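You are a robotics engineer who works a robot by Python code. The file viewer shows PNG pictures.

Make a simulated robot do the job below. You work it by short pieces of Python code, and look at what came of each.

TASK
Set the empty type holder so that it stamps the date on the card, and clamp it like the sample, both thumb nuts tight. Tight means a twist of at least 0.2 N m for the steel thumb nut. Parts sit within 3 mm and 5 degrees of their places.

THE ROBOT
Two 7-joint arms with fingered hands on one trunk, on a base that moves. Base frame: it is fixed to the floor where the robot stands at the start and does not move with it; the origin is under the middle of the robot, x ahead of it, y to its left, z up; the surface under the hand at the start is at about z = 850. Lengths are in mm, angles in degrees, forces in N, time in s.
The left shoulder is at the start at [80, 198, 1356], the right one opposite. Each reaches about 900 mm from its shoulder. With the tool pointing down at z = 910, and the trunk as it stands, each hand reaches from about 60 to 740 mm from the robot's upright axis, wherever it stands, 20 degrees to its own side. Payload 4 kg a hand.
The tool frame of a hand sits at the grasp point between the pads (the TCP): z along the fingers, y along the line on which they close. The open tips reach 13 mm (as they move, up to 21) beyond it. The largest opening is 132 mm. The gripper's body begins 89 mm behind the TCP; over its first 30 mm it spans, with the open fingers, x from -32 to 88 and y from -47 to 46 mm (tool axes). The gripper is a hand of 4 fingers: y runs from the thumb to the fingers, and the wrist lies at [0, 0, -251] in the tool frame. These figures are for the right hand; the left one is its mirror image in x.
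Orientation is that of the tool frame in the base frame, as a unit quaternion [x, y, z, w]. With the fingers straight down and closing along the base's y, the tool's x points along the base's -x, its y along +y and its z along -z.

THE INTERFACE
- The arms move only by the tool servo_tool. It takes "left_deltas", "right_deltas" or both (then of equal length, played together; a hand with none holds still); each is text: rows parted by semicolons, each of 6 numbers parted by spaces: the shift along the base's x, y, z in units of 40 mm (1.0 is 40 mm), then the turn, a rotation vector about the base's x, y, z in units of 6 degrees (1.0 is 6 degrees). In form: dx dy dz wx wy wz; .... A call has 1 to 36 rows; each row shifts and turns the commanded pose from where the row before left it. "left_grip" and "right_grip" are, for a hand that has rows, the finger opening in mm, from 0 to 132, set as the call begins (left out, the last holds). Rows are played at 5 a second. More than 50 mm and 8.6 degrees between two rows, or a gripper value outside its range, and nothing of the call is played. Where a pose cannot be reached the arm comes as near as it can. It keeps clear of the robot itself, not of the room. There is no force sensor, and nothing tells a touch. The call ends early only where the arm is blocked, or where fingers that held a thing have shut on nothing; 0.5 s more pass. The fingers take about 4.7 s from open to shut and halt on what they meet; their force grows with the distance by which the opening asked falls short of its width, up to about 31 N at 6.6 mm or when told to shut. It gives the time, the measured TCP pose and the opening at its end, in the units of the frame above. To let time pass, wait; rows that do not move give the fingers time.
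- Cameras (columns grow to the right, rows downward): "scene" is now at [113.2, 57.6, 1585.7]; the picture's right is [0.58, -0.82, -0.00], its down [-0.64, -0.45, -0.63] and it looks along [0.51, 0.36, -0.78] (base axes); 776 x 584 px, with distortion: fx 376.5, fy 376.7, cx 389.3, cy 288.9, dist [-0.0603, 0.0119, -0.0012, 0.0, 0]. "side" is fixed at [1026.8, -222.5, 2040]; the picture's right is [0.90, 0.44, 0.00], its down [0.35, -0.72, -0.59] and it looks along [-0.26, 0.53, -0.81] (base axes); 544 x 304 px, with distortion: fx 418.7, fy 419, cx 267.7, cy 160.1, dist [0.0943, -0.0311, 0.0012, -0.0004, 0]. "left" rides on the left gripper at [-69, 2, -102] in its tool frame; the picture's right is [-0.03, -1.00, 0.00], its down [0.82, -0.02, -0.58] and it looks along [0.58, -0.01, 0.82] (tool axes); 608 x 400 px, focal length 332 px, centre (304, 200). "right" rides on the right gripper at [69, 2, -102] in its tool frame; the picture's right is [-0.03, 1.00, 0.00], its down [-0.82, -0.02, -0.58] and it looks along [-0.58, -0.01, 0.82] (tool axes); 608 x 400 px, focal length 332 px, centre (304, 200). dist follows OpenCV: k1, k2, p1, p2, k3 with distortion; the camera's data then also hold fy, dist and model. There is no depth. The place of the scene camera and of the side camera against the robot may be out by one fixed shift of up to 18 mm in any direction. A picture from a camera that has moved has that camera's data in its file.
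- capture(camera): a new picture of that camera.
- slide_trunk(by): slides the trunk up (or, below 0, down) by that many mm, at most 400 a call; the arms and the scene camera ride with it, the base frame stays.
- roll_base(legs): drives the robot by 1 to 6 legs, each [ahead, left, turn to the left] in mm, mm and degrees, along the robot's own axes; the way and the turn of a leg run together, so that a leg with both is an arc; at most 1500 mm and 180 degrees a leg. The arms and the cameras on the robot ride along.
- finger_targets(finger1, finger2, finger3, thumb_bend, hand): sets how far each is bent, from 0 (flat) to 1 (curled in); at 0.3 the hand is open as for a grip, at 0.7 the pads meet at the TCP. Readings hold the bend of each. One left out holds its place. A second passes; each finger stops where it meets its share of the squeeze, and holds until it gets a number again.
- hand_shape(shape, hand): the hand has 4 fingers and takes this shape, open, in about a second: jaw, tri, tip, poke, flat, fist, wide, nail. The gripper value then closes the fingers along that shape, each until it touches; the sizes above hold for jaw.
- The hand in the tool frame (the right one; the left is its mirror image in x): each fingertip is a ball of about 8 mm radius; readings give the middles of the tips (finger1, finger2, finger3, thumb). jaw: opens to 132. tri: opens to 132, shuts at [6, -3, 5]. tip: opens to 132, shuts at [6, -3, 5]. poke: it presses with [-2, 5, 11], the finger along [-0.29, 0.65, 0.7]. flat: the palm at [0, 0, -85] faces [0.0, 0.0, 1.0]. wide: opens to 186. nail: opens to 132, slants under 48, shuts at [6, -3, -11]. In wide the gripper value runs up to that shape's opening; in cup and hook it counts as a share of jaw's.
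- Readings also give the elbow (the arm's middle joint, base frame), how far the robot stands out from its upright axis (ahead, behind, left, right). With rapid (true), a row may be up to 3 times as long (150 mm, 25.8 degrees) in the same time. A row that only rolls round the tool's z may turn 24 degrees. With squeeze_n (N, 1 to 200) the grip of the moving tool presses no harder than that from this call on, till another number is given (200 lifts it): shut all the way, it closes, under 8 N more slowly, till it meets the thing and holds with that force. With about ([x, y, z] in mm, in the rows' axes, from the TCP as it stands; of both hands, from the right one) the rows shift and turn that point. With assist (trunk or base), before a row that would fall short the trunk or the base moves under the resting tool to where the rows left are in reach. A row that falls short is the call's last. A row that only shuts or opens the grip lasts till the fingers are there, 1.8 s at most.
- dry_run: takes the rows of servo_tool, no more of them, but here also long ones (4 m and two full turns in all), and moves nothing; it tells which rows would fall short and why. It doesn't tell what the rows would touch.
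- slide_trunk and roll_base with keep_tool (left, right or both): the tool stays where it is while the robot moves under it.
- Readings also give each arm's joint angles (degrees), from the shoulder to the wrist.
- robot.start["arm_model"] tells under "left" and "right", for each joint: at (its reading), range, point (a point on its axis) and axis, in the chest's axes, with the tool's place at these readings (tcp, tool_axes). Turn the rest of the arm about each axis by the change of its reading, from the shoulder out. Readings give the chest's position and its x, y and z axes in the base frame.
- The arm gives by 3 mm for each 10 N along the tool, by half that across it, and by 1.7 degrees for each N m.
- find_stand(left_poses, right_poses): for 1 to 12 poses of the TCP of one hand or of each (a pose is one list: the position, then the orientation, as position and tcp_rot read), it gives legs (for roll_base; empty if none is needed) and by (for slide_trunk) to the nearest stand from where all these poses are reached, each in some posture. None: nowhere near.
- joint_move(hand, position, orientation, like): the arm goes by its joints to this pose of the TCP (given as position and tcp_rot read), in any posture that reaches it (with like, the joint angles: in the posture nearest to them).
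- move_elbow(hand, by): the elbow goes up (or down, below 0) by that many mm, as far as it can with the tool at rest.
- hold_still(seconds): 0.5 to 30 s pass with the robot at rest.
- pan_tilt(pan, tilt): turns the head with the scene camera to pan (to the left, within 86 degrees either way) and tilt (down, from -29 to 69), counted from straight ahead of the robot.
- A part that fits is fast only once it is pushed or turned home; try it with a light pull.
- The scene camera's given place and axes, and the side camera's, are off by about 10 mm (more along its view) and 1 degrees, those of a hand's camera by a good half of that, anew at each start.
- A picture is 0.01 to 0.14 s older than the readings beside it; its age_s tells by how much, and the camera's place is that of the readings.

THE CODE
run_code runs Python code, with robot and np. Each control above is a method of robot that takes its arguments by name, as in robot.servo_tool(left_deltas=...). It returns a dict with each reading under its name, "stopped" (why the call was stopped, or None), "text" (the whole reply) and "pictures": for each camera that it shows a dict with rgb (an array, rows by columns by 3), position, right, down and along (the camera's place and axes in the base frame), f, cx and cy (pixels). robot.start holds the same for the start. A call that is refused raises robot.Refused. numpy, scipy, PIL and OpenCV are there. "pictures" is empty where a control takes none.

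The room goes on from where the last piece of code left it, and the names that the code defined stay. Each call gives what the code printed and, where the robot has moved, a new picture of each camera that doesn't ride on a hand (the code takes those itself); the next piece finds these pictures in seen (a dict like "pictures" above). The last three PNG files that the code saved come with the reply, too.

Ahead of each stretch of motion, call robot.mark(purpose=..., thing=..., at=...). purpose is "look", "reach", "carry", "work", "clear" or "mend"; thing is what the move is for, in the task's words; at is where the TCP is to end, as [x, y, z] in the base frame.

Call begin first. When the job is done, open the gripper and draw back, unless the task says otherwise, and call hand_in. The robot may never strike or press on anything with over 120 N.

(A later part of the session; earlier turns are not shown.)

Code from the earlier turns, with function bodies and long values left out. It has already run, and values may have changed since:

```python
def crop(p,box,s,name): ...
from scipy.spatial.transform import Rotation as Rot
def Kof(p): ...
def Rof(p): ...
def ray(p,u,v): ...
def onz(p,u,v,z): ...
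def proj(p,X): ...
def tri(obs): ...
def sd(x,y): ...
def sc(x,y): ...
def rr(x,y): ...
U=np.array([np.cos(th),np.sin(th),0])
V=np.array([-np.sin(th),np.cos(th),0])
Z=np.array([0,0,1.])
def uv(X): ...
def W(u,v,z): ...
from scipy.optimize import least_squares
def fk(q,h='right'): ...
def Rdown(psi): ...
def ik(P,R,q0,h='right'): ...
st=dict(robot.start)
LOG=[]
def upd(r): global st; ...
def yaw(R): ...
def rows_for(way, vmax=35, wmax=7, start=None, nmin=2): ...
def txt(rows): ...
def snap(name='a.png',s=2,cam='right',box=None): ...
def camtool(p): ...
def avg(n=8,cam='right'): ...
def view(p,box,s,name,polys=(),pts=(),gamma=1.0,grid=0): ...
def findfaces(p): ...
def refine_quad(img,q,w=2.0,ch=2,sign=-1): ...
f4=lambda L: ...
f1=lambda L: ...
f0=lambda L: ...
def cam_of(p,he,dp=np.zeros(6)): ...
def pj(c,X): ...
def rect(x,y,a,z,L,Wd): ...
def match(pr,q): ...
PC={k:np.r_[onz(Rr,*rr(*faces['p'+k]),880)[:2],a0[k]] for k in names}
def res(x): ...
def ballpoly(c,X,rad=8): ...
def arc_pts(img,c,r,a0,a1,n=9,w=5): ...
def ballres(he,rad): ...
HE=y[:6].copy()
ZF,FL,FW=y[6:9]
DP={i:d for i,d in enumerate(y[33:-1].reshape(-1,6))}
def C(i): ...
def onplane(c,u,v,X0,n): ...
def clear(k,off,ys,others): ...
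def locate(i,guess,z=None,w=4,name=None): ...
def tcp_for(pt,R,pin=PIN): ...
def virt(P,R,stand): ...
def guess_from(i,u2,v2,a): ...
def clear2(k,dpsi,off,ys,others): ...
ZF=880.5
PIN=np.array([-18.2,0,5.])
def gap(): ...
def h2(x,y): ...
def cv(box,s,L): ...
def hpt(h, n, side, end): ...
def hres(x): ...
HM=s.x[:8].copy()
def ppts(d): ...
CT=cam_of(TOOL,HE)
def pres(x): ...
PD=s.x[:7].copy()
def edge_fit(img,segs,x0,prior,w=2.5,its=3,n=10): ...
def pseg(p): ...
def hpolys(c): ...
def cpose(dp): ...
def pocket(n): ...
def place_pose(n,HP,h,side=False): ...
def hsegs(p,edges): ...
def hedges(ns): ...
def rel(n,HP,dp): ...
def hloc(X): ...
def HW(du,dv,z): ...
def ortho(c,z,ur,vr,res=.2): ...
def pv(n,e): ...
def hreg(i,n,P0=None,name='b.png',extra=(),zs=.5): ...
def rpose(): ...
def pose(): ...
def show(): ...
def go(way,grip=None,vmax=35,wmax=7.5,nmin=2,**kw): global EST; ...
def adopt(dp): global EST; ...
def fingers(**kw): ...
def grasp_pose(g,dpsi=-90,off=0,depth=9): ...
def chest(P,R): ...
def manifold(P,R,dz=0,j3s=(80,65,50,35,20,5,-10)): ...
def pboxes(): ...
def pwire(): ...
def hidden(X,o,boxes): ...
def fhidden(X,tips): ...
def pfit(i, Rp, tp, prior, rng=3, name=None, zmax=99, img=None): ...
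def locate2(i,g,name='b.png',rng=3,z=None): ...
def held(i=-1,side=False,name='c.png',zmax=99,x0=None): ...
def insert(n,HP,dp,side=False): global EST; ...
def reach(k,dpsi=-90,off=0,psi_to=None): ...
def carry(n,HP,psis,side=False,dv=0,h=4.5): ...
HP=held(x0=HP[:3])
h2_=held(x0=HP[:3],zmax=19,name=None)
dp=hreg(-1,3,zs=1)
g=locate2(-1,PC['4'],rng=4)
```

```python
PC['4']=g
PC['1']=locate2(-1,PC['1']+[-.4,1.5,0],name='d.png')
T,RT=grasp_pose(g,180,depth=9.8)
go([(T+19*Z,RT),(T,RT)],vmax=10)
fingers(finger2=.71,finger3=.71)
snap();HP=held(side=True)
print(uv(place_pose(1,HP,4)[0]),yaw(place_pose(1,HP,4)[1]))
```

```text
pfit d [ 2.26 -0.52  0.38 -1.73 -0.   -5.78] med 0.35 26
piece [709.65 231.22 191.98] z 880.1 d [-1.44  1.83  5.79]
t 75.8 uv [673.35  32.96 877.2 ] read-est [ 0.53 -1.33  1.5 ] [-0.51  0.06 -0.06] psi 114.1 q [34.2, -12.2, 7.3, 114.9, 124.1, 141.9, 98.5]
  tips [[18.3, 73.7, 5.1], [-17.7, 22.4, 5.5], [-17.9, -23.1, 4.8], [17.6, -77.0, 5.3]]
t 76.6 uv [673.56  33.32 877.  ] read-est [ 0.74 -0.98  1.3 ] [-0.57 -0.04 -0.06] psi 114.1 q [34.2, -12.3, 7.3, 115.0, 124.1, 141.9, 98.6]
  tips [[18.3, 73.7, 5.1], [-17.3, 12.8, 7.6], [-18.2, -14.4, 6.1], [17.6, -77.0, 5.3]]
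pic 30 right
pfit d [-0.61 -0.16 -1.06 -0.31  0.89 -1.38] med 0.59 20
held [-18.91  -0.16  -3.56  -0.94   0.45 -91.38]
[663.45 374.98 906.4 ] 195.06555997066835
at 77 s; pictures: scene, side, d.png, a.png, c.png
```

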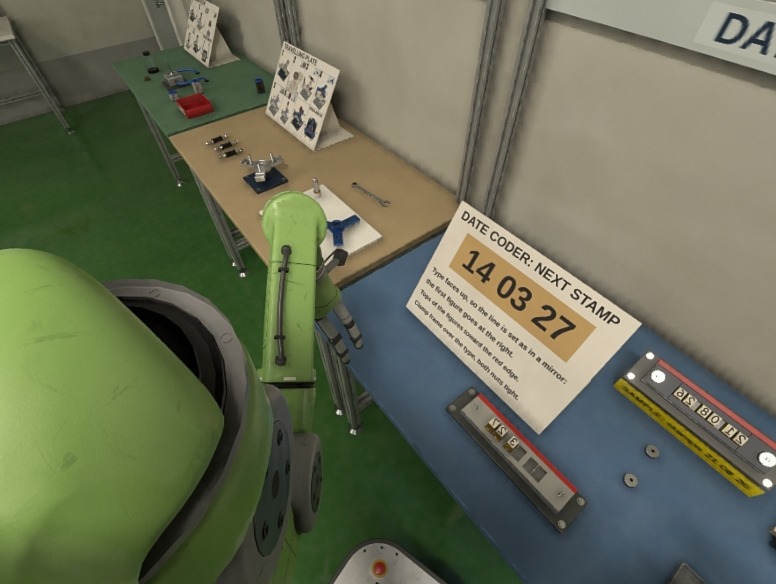

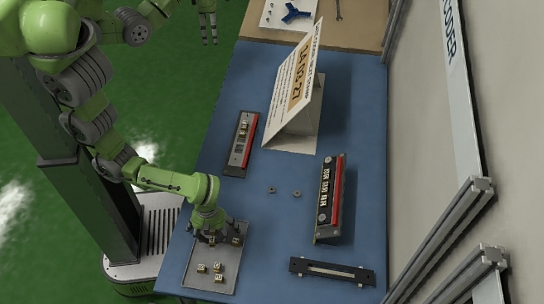

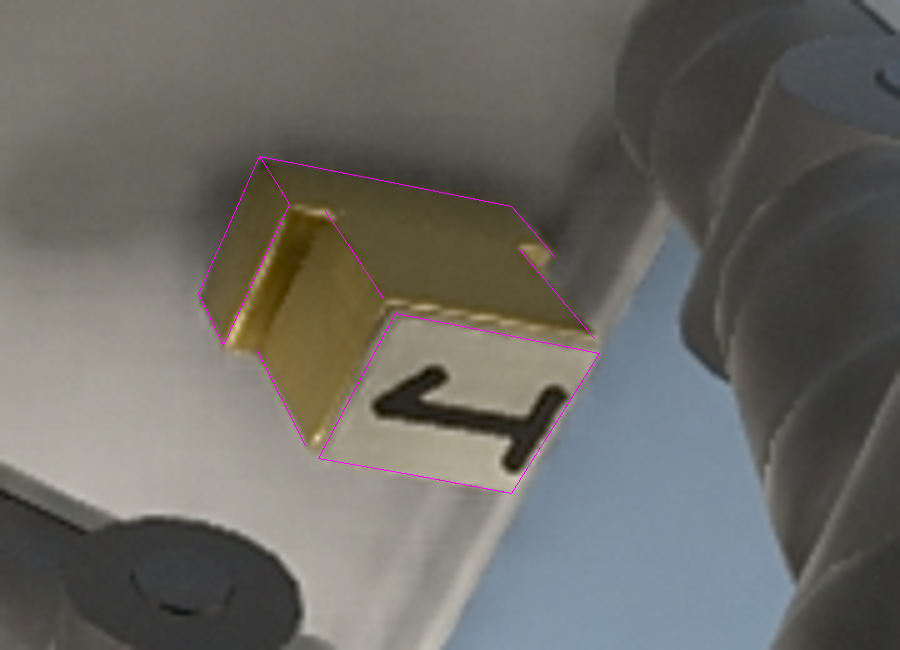

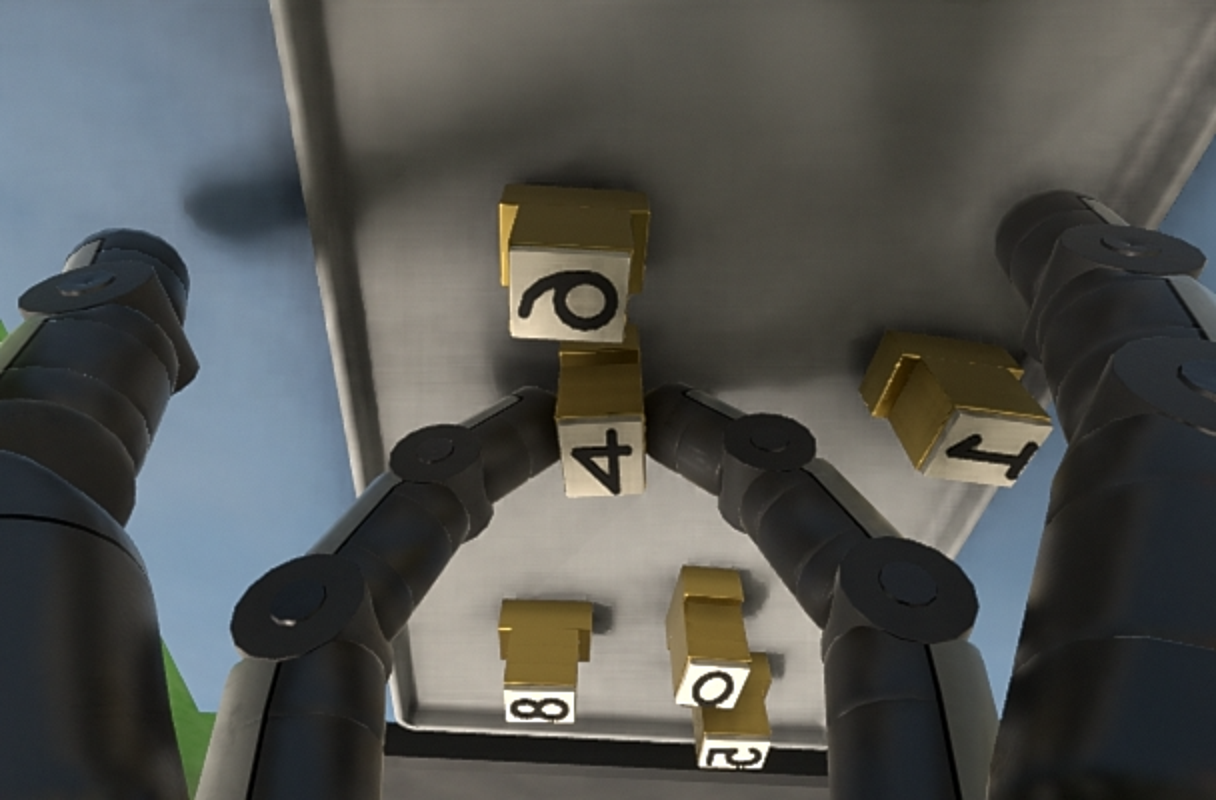

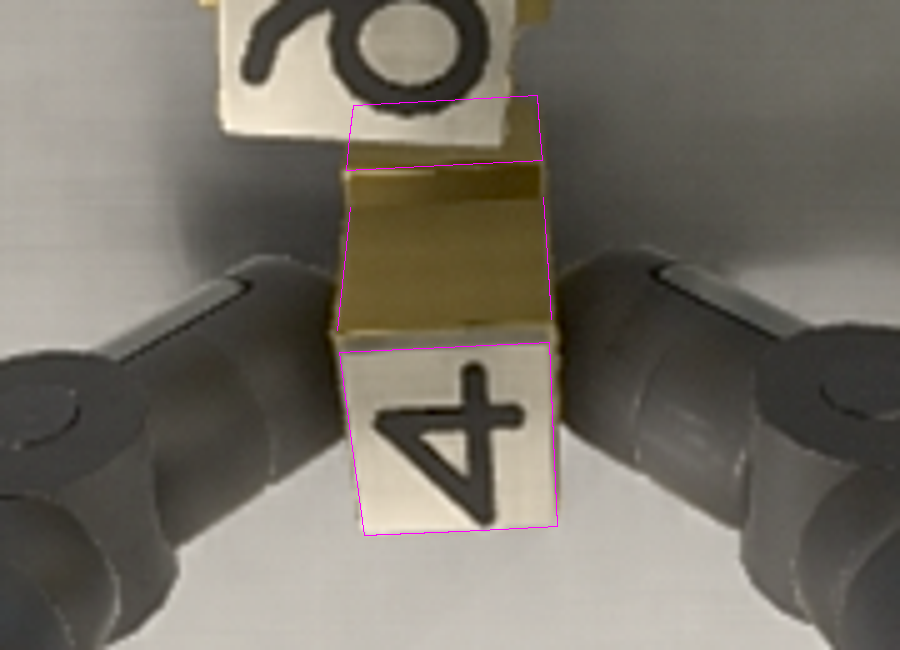

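```python
robot.mark(purpose='carry',thing='type 4',at=place_pose(1,HP,-7.5)[0].tolist())
P,R=pose();Tp,Rp=place_pose(1,HP,4.5);p0=yaw(R);p1=yaw(Rp);f=lambda s:Rdown(p0+s*(p1-p0))
go([(np.r_[P[:2],912],R),(np.r_[P[:2],923]+W(3,14,0),f(.04)),(W(695,160,927),f(.42)),(W(685,280,930),f(.78)),(np.r_[Tp[:2],930]+W(2,-8,0),Rp),(Tp+10*Z,Rp),(Tp,Rp)],vmax=28)
p=snap();HP=held(side=True,x0=HP[:3])
view(p,(120,60,480,280),4,'b.png',gamma=.8,polys=hpolys(C(-1)))
```

```text
t 80.3 uv [665.17 374.95 906.1 ] read-est [ 1.72 -0.04 -0.8 ] [-0.44 -0.52 -0.01] psi 195.1 q [-28.6, -1.8, 14.6, 101.0, 116.9, 149.7, 73.9]
  tips [[18.3, 73.7, 5.1], [-17.3, 12.8, 7.6], [-18.2, -14.4, 6.1], [17.6, -77.0, 5.3]]
pic 31 right
pfit d [ 2.36  0.11 -1.03 -1.16 -3.16 -1.05] med 0.42 20
held [-16.55  -0.05  -4.58   1.57  -3.4  -91.02]
at 80 s; pictures: scene, side, a.png, c.png, b.png
```

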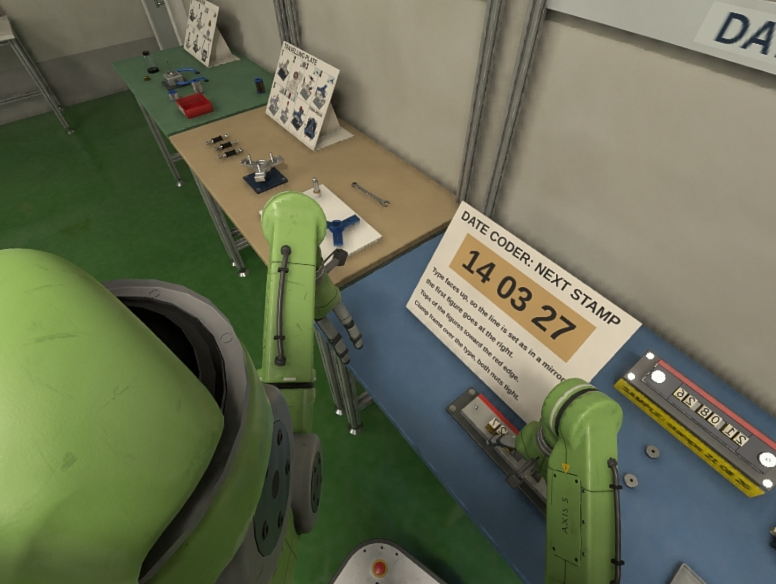

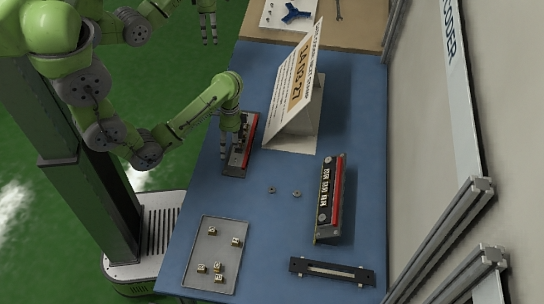

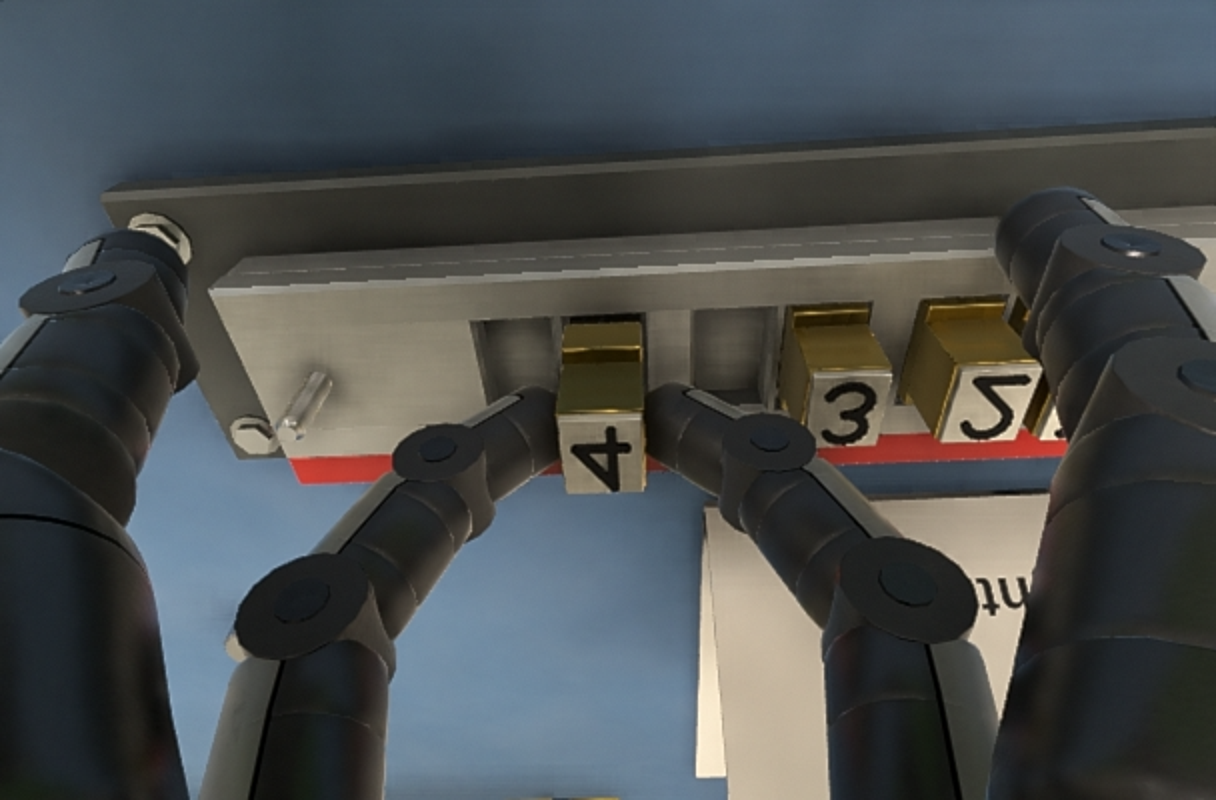

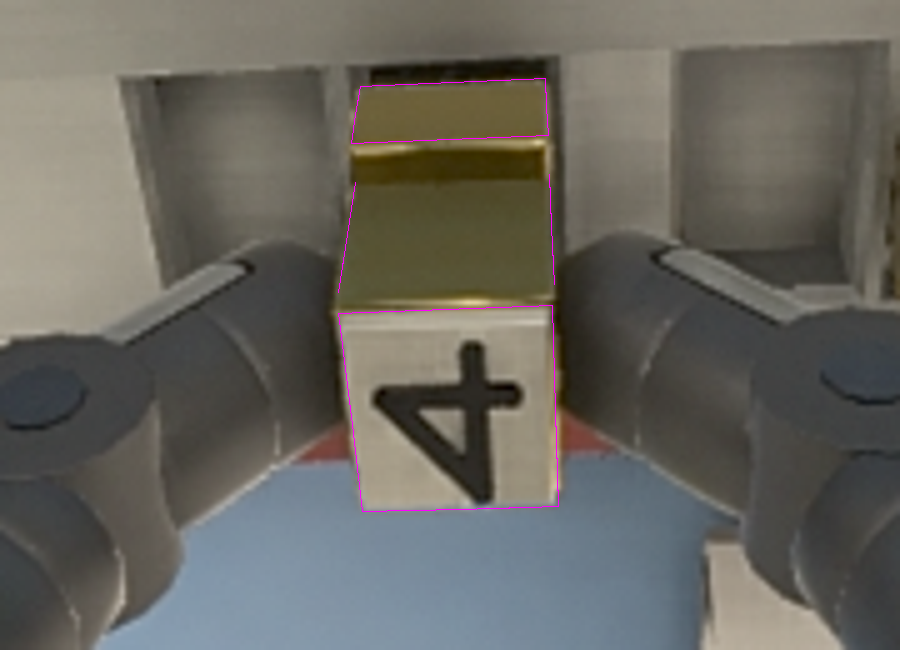

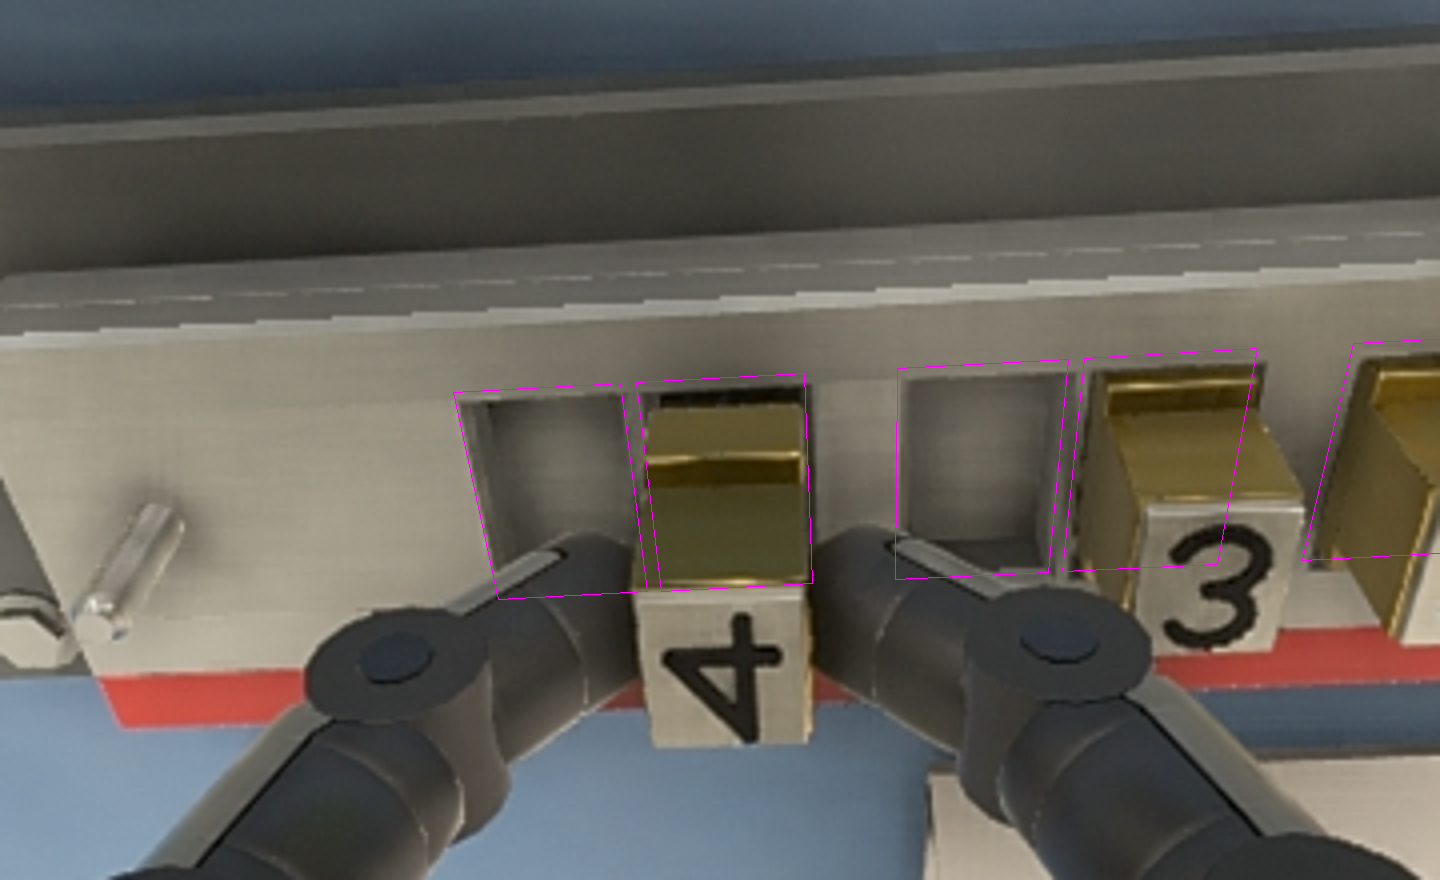

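```python
BL,BW,FLn,FWd,H,HS,HT=PD
X=np.array([[FLn/2,-FWd/2,H],[FLn/2,FWd/2,H],[FLn/2,-FWd/2,HS],[FLn/2,FWd/2,HS],[BL/2,-BW/2,HS],[BL/2,BW/2,HS],[BL/2,-BW/2,HT],[BL/2,BW/2,HT],[FL/2,-FW/2,0],[FL/2,FW/2,0],[-FL/2,-FW/2,0],[-FL/2,FW/2,0]])
ob=cv((120,60),4,[(650,410),(799,403),(644,459),(803,451),(646,489),(803,483),(632,584),(807,578),(637,604),(805,599),(654,747),(810,743)])
s=least_squares(lambda p:np.r_[((pj(CT,Rot.from_rotvec(np.radians(p[3:])).apply(X)+p[:3])-ob)/.4).ravel(),p[3:]/3,(p[2]+3.2)/.7],[-18.5,0,-3,0,0,0]);print(s.x,np.sqrt((s.fun**2).mean())*.4)
HP=np.r_[s.x[:3],np.degrees((Rot.from_rotvec(np.radians(s.x[3:]))*Rot.from_euler('z',-90,degrees=True)).as_rotvec())]
ids=[(0,-1,-1),(0,-1,1),(1,-1,-1),(1,-1,1),(2,-1,-1),(2,-1,1),(3,-1,-1),(3,-1,1),(4,-1,-1),(4,1,-1)]
ob=cv((120,60),4,[(459,402),(626,394),(640,393),(811,384),(903,380),(1076,372),(1091,371),(1267,362),(1363,357),(1309,569)])
s=least_squares(lambda d:np.r_[((pj(cam_of(LOG[31],HE,d),[hpt(HM,*i) for i in ids])-ob)/.4).ravel(),d/[2,2,1,.2,.2,.3]],np.zeros(6));dp=s.x;DP[31]=dp;print(dp,np.sqrt((s.fun**2).mean())*.4)
rel(1,HP,dp)
c=C(31);print('stud base',hloc(onz(c,*cv((120,60),4,[(163,520)])[0],HM[3])),'top',hloc(onplane(c,*cv((120,60),4,[(100,625)])[0],HW(0,0,0),U)),'end',hloc(onz(c,*h2(210,292),HM[3])))
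print('red top',hloc(onplane(c,*cv((120,60),4,[(122,728)])[0],HW(0,hloc(onz(c,*h2(210,292),HM[3]))[1],0),V)))
for n in (3,4): locate2(31,np.r_[pocket(n)[:2],16.45],z=HM[3]+20.5,name=None,rng=1)
```

```text
[-18.62  -0.17  -3.05  -1.01   0.51  -0.94] 0.3726778972984813
[-0.57 -0.72 -1.13 -0.08 -0.13  0.12] 0.2475721934668326
foot - pocket (u,v,z) [-0.8  -0.19  2.89] yaw -0.32 tilt [0.31 0.7 ]
stud base [  -0.91 -104.    877.74] top [  -0.63 -104.12  896.41] end [ -24.48 -120.28  877.74]
red top [  32.06 -120.48  876.88]
pfit d [-1.99  1.38  1.04 -0.69  0.89  0.41] med 0.35 26
piece [539.66 596.94  16.04] z 897.2 d [ 1.58  1.85 -0.41]
pfit d [-0.89  1.15  0.15  0.08 -2.18  0.36] med 0.32 26
piece [530.67 623.45  16.1 ] z 898.1 d [ 0.56  1.34 -0.35]
at 80 s; pictures: none, as the robot has not moved
```

```python
K=onplane(CT,*h2(768,440),np.array([-8.5,0,0]),np.array([1.,0,0]));K2=onplane(CT,*h2(815,442),np.array([-8.5,0,0]),np.array([1.,0,0]));print(K,K2)
clr=np.hypot(40.2-(K[1]+7),-3-K[2])-np.linalg.norm(K2-K);print('clear',clr);assert clr>3
insert(1,HP,dp)
p=snap();view(p,(120,60,480,280),4,'b.png',gamma=.8,polys=hpolys(C(-1)))
```

```text
[ -8.5   28.14 -11.38] [ -8.5   35.79 -12.29]
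clear 2.0789630966323145
Traceback (most recent call last):
  File "code46", line 3, in <module>
    clr=np.hypot(40.2-(K[1]+7),-3-K[2])-np.linalg.norm(K2-K);print('clear',clr);assert clr>3
                                                                                       ^^^^^
AssertionError
at 80 s; pictures: none, as the robot has not moved
```

```python
insert(1,HP,dp)
p=snap();view(p,(120,60,480,280),4,'b.png',gamma=.8,polys=hpolys(C(-1)))
```

```text
t 81.6 uv [664.92 374.81 897.5 ] read-est [1.21 0.01 1.87] [-0.16 -0.41 -0.11] psi 195.4 q [-28.4, -0.9, 13.0, 100.1, 118.9, 147.3, 75.2]
  tips [[18.3, 73.7, 5.1], [-18.2, 13.8, 7.3], [-18.2, -14.4, 6.1], [17.6, -77.0, 5.3]]
pic 32 right
at 82 s; pictures: scene, side, a.png, b.png
```

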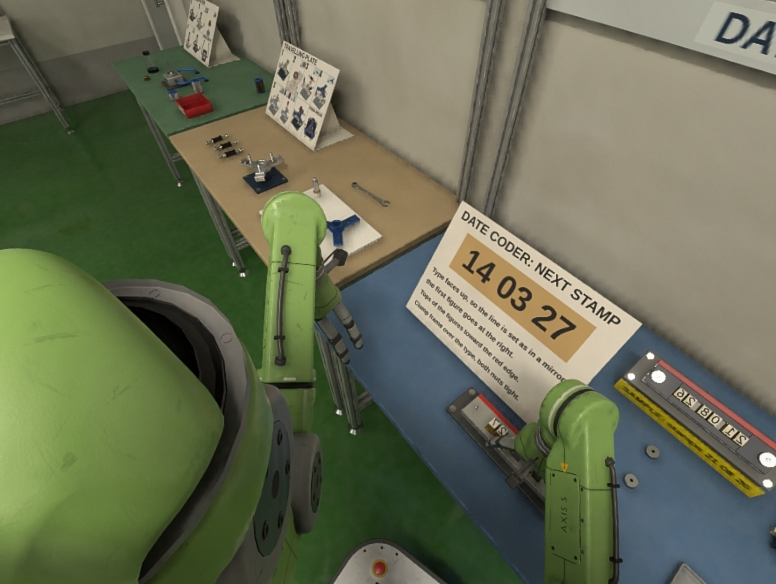

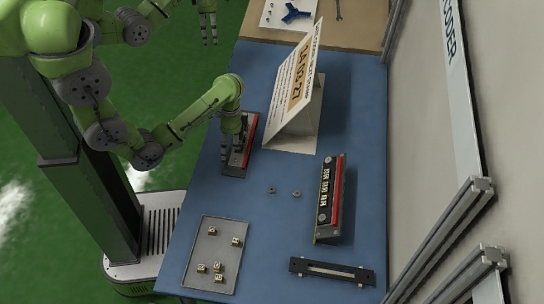

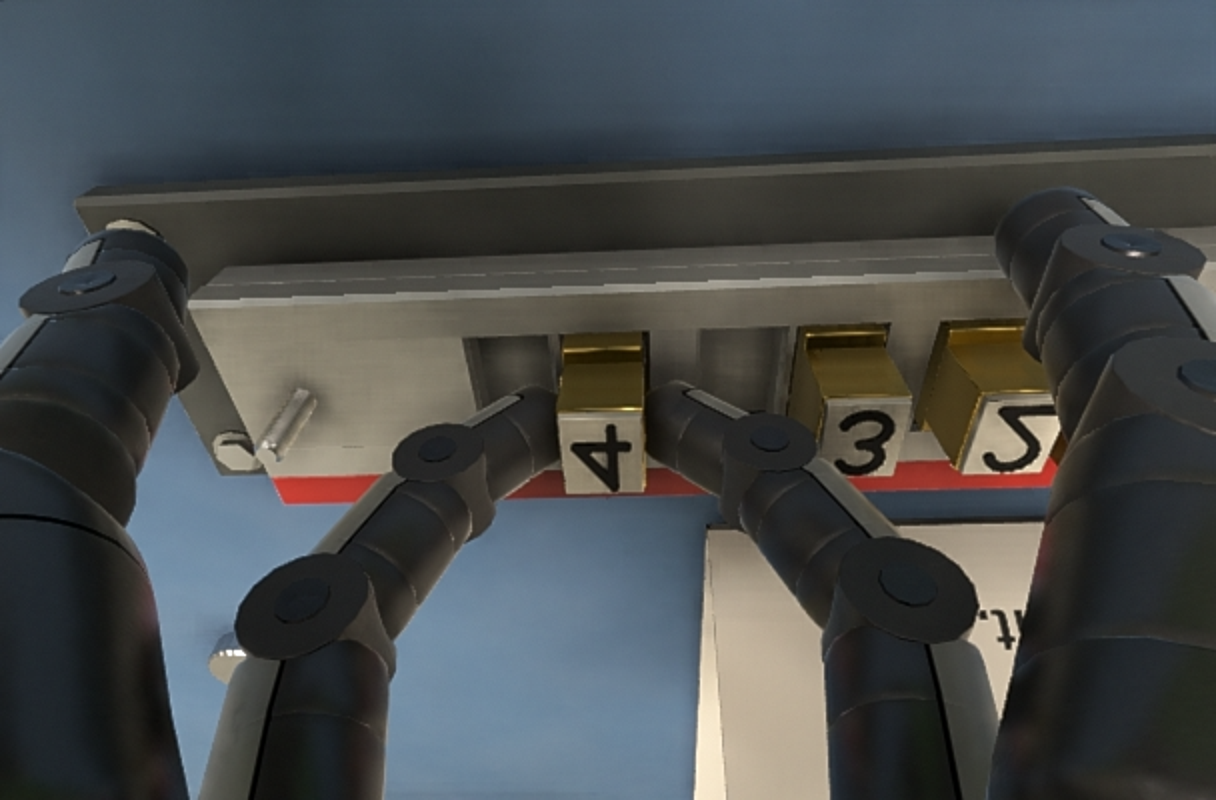

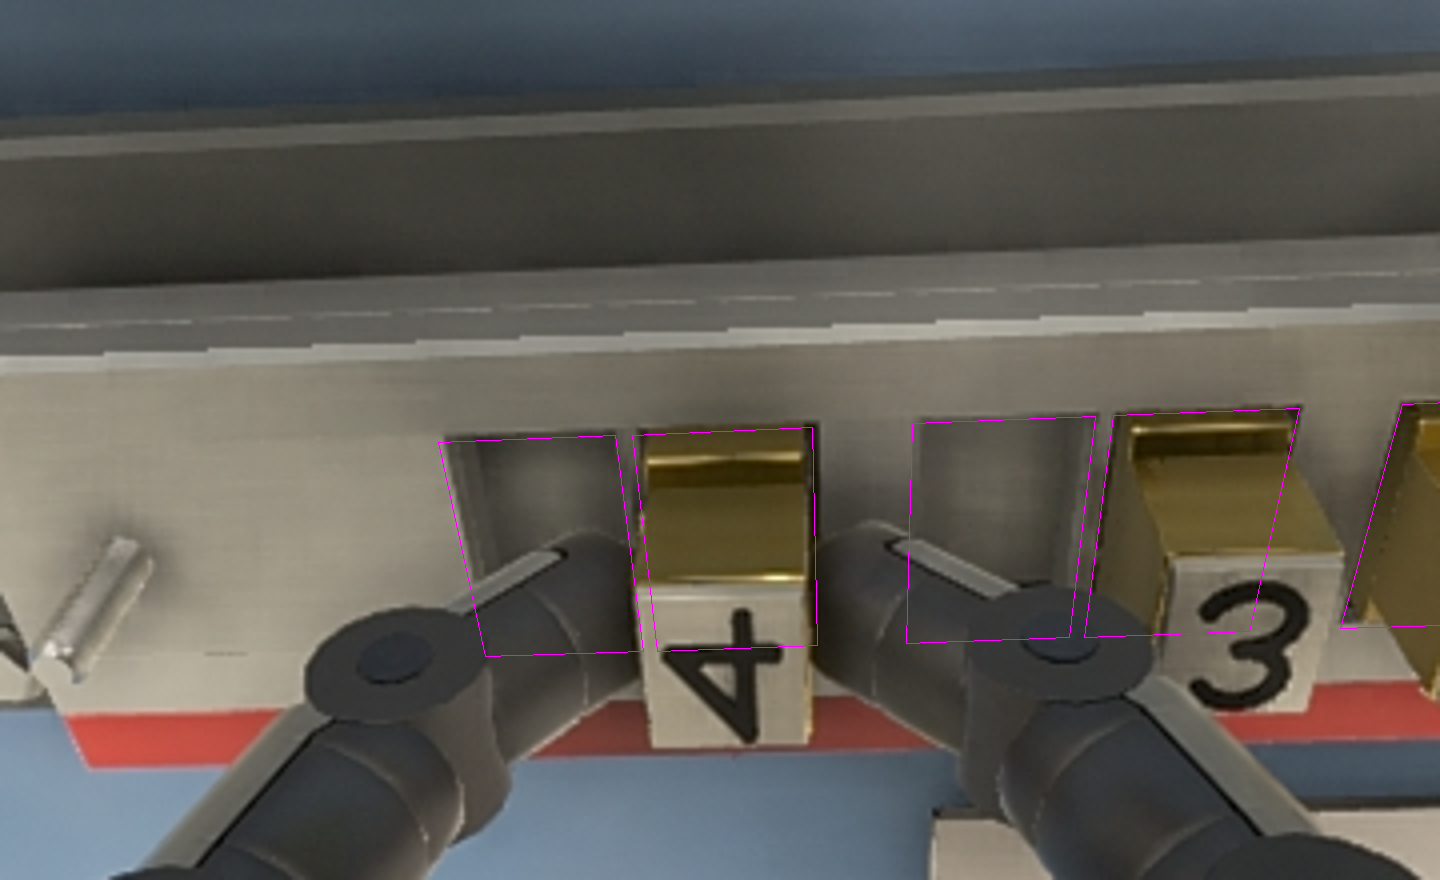

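```python
robot.mark(purpose='clear',thing='type 4',at=(pose()[0]+22*Z).tolist())
fingers(finger2=.625,finger3=.633)
snap('c.png')
PC['0']=PC['0']+[2.3,-2,0];PC['5']=PC['5']+[2.3,-2,0];PC['8']=PC['8']+[2.3,-2,0]
P,R=pose();T,RT=grasp_pose(PC['0'],-90,3);tu=uv(T)
robot.mark(purpose='reach',thing='type 0',at=T.tolist())
go([(P+24*Z,R),(np.r_[P[:2],927]+W(2,-22,0),R),(W(700,150,924),RT),(W(tu[0]+2,tu[1]+14,914),RT),(T+25*Z,RT)],vmax=32)
snap();g=locate2(-1,PC['0'],rng=4)
```

```text
t 82.9 uv [664.69 375.08 897.1 ] read-est [0.98 0.28 1.47] [-0.05 -0.4   0.01] psi 195.5 q [-28.5, -0.9, 12.9, 100.1, 119.0, 147.1, 75.4]
  tips [[18.3, 73.7, 5.1], [-17.2, 18.3, 4.9], [-18.0, -19.3, 6.1], [17.6, -77.0, 5.3]]
pic 33 right
t 86.6 uv [690.8  -57.32 902.7 ] read-est [ 1.95 -0.33  1.2 ] [-0.23 -0.03  0.03] psi 194.1 q [48.3, -13.6, 29.7, 95.0, 122.9, 144.2, 2.8]
  tips [[18.3, 73.7, 5.1], [-17.9, 21.8, 4.5], [-18.0, -19.3, 6.1], [17.6, -77.0, 5.3]]
pic 34 right
pfit d [ 0.65  0.44  0.38 -0.12 -0.31 -0.46] med 0.24 22
piece [697.45 141.71 -75.44] z 880.1 d [-0.74  0.27  0.46]
at 87 s; pictures: scene, side, c.png, a.png, b.png
```

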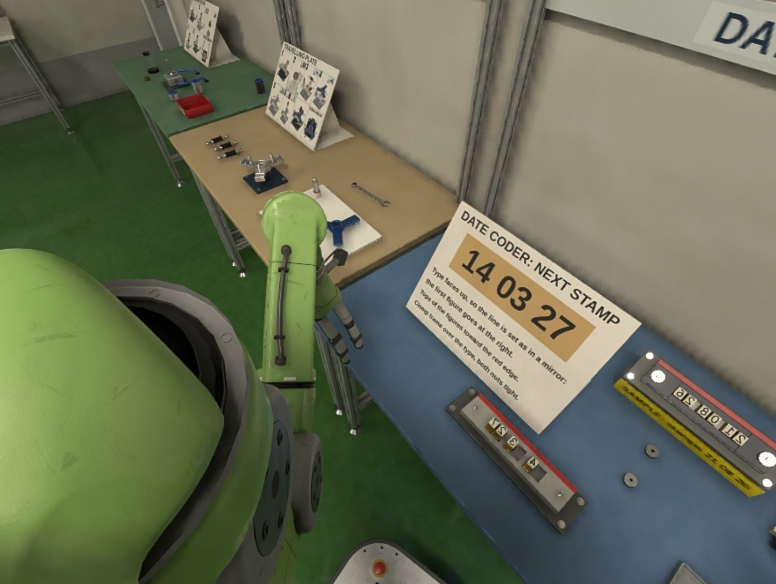

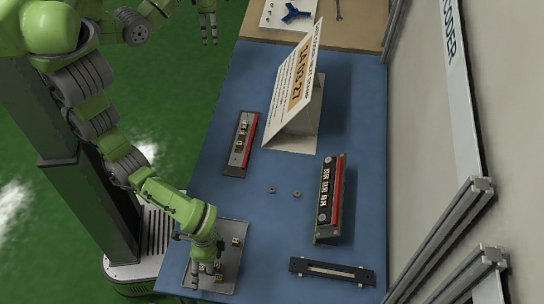

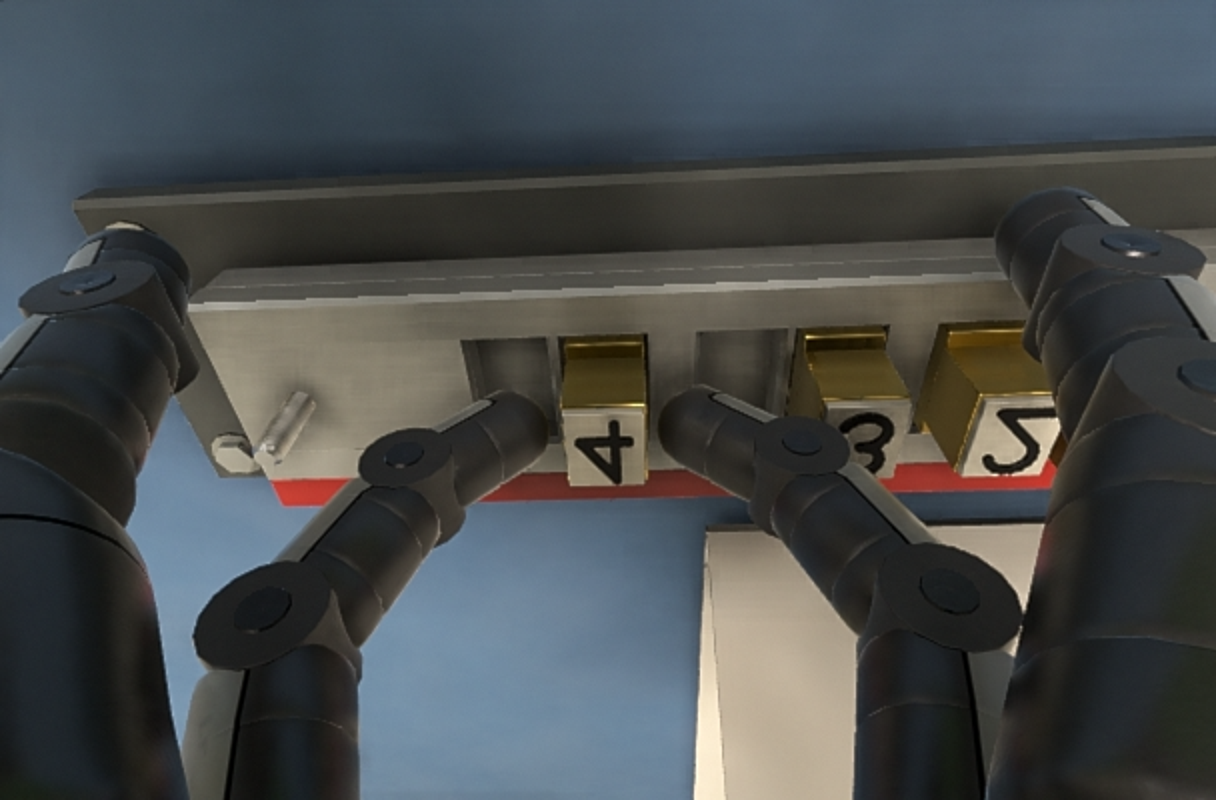

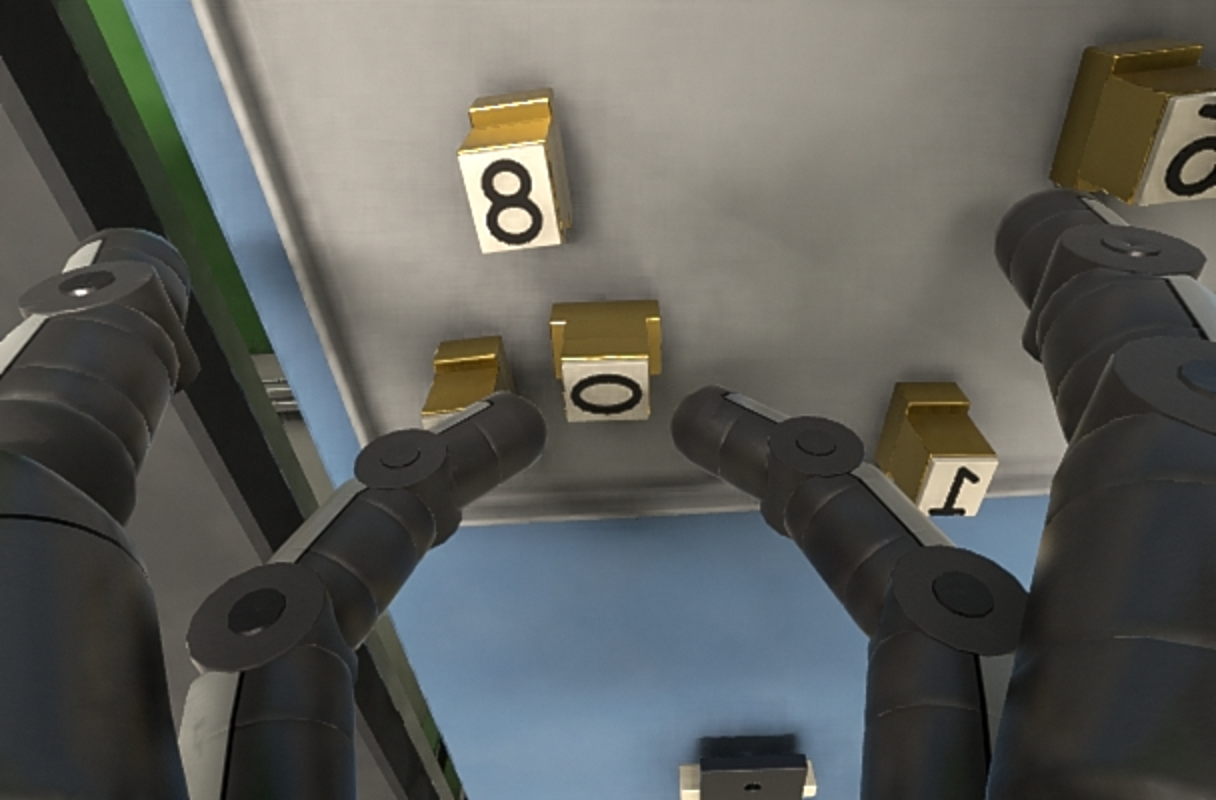

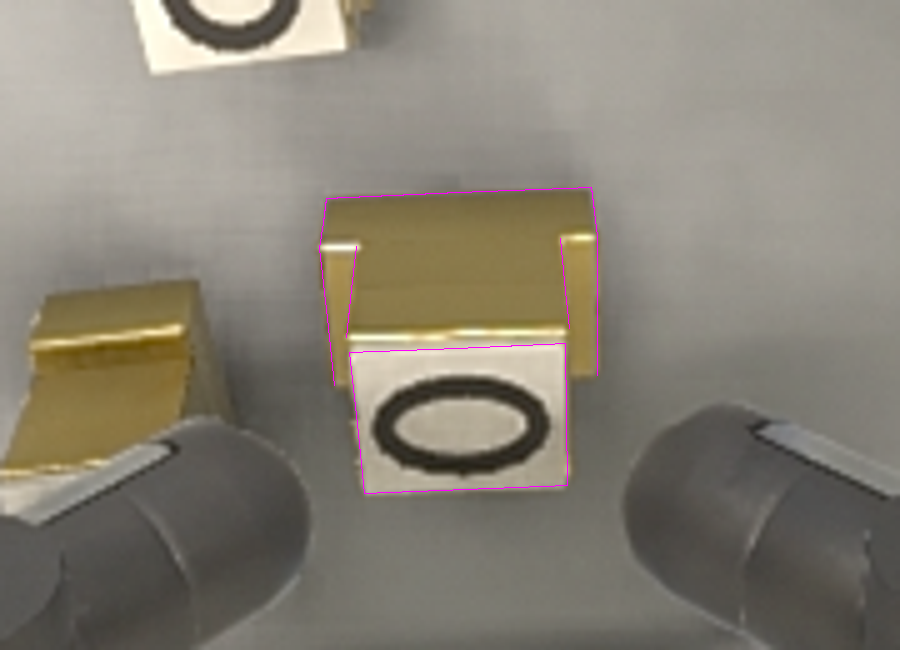

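```python
PC['0']=g;g5=locate2(-1,PC['5']+[-.7,.3,.4],rng=1.5,name='c.png');PC['1']=locate2(-1,PC['1'],name=None)
print(Rdown(g[2]-90).T@np.r_[g5[:2]-g[:2],0],g5[2]-g[2])
def dist_piece(X,gp):
    d=Rdown(gp[2]-90).T@(X-np.r_[gp[:2],ZF]);return min(np.linalg.norm(np.maximum(np.maximum(lo-d,d-hi),0)) for lo,hi in pboxes())
def gp2(g,off,depth,tilt,dy=0):
    R0_=Rdown(g[2]-90);R=R0_@Rot.from_euler('y',tilt,degrees=True).as_matrix()
    return np.r_[g[:2],ZF-depth]+R0_@np.array([off,dy,0])-R@PIN,R
for off in (2,3,4,5):
    for tilt in (0,-10,-15):
        T,R=gp2(g,off,9,tilt)
        m=min(dist_piece(T+h*Z+R@(np.array([-18.2,-19.3,5])+s_*np.array([0,-15,-17.5])),g5)-8 for s_ in np.linspace(0,1,11) for h in (0,3,6,9))
        print(off,tilt,round(m,1),'idle tip z %.0f'%((T+R@np.array([18,74,5]))[2]-8))
```

```text
pfit d [-0.31 -0.9   0.18 -0.04 -0.17  3.53] med 0.37 13
piece [719.88 111.92 195.99] z 880.3 d [ 0.52 -0.8  -3.53]
pfit d [ 1.01  0.97  0.55 -0.02 -1.55 -0.38] med 0.33 24
piece [708.44 231.91 192.36] z 879.9 d [-1.21  0.7   0.38]
[-14.22 -34.47   0.  ] 271.42823664897253
2 0 -1.4 idle tip z 864
2 -10 -0.2 idle tip z 857
2 -15 0.3 idle tip z 854
3 0 -0.4 idle tip z 864
3 -10 0.8 idle tip z 857
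3 -15 1.3 idle tip z 854
4 0 0.5 idle tip z 864
4 -10 1.7 idle tip z 857
4 -15 2.2 idle tip z 854
5 0 1.5 idle tip z 864
5 -10 2.7 idle tip z 857
5 -15 3.2 idle tip z 854
at 87 s; pictures: c.png
```

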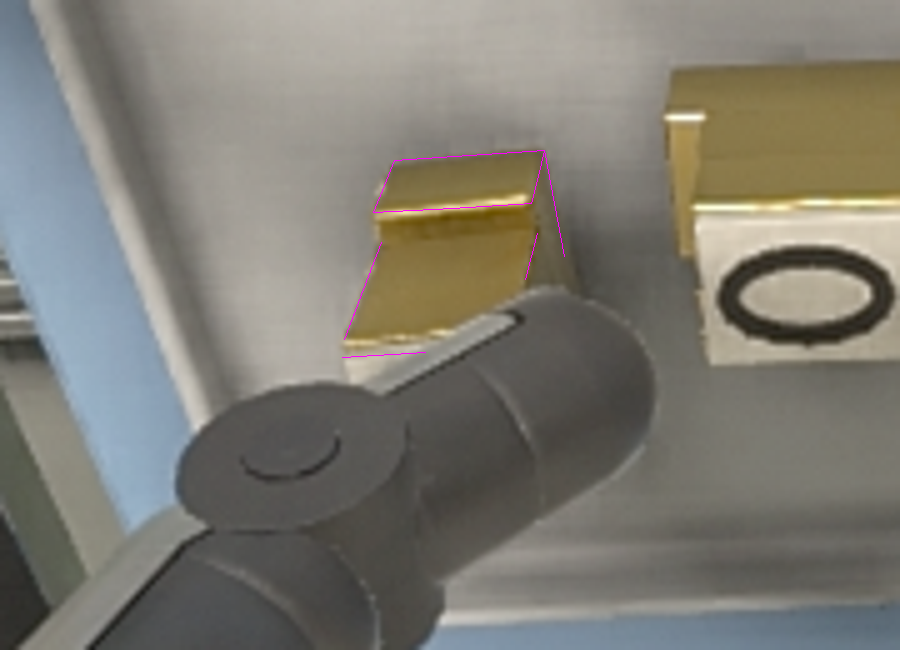

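```python
R=Rdown(g[2]-95);T=np.r_[g[:2],ZF-9.2]+Rdown(g[2]-90)@np.array([2.5,0,0])-R@PIN
m=[min(dist_piece(T+h*Z+R@(np.array([-18.2,-19.3,5])+s_*np.array([0,-15,-17.5])),gg)-8 for s_ in np.linspace(0,1,11) for h in (0,3,6,9)) for gg in (g5,g)];print(m);assert min(m)>1
go([(T+20*Z,R),(T,R)],vmax=7,wmax=3)
snap('b.png')
fingers(finger2=.7,finger3=.7)
snap();HP=held(x0=[-20.5,0,-2.5])
```

```text
[np.float64(1.2506509495872287), np.float64(1.5871071413489855)]
t 88.1 uv [690.17 -55.89 877.2 ] read-est [ 1.35 -0.76  0.9 ] [-0.33 -0.14 -0.39] psi 189.2 q [48.0, -11.8, 23.9, 95.5, 127.9, 137.1, 13.3]
  tips [[18.3, 73.7, 5.1], [-17.9, 21.8, 4.5], [-18.0, -19.3, 6.1], [17.6, -77.0, 5.3]]
pic 35 right
t 89.0 uv [690.4  -56.16 879.2 ] read-est [ 1.59 -1.04  2.9 ] [-0.21 -0.25 -0.5 ] psi 189.1 q [48.1, -11.9, 24.1, 95.7, 127.9, 137.2, 13.2]
  tips [[18.3, 73.7, 5.1], [-17.3, 16.2, 7.8], [-18.3, -13.9, 8.2], [17.6, -77.0, 5.3]]
pic 36 right
pfit d [-0.89  0.96  1.09 -0.12  0.71 -4.94] med 0.26 16
held [-21.39   0.96  -1.41  -0.12   0.71  -4.94]
at 89 s; pictures: scene, side, b.png, a.png, c.png
```

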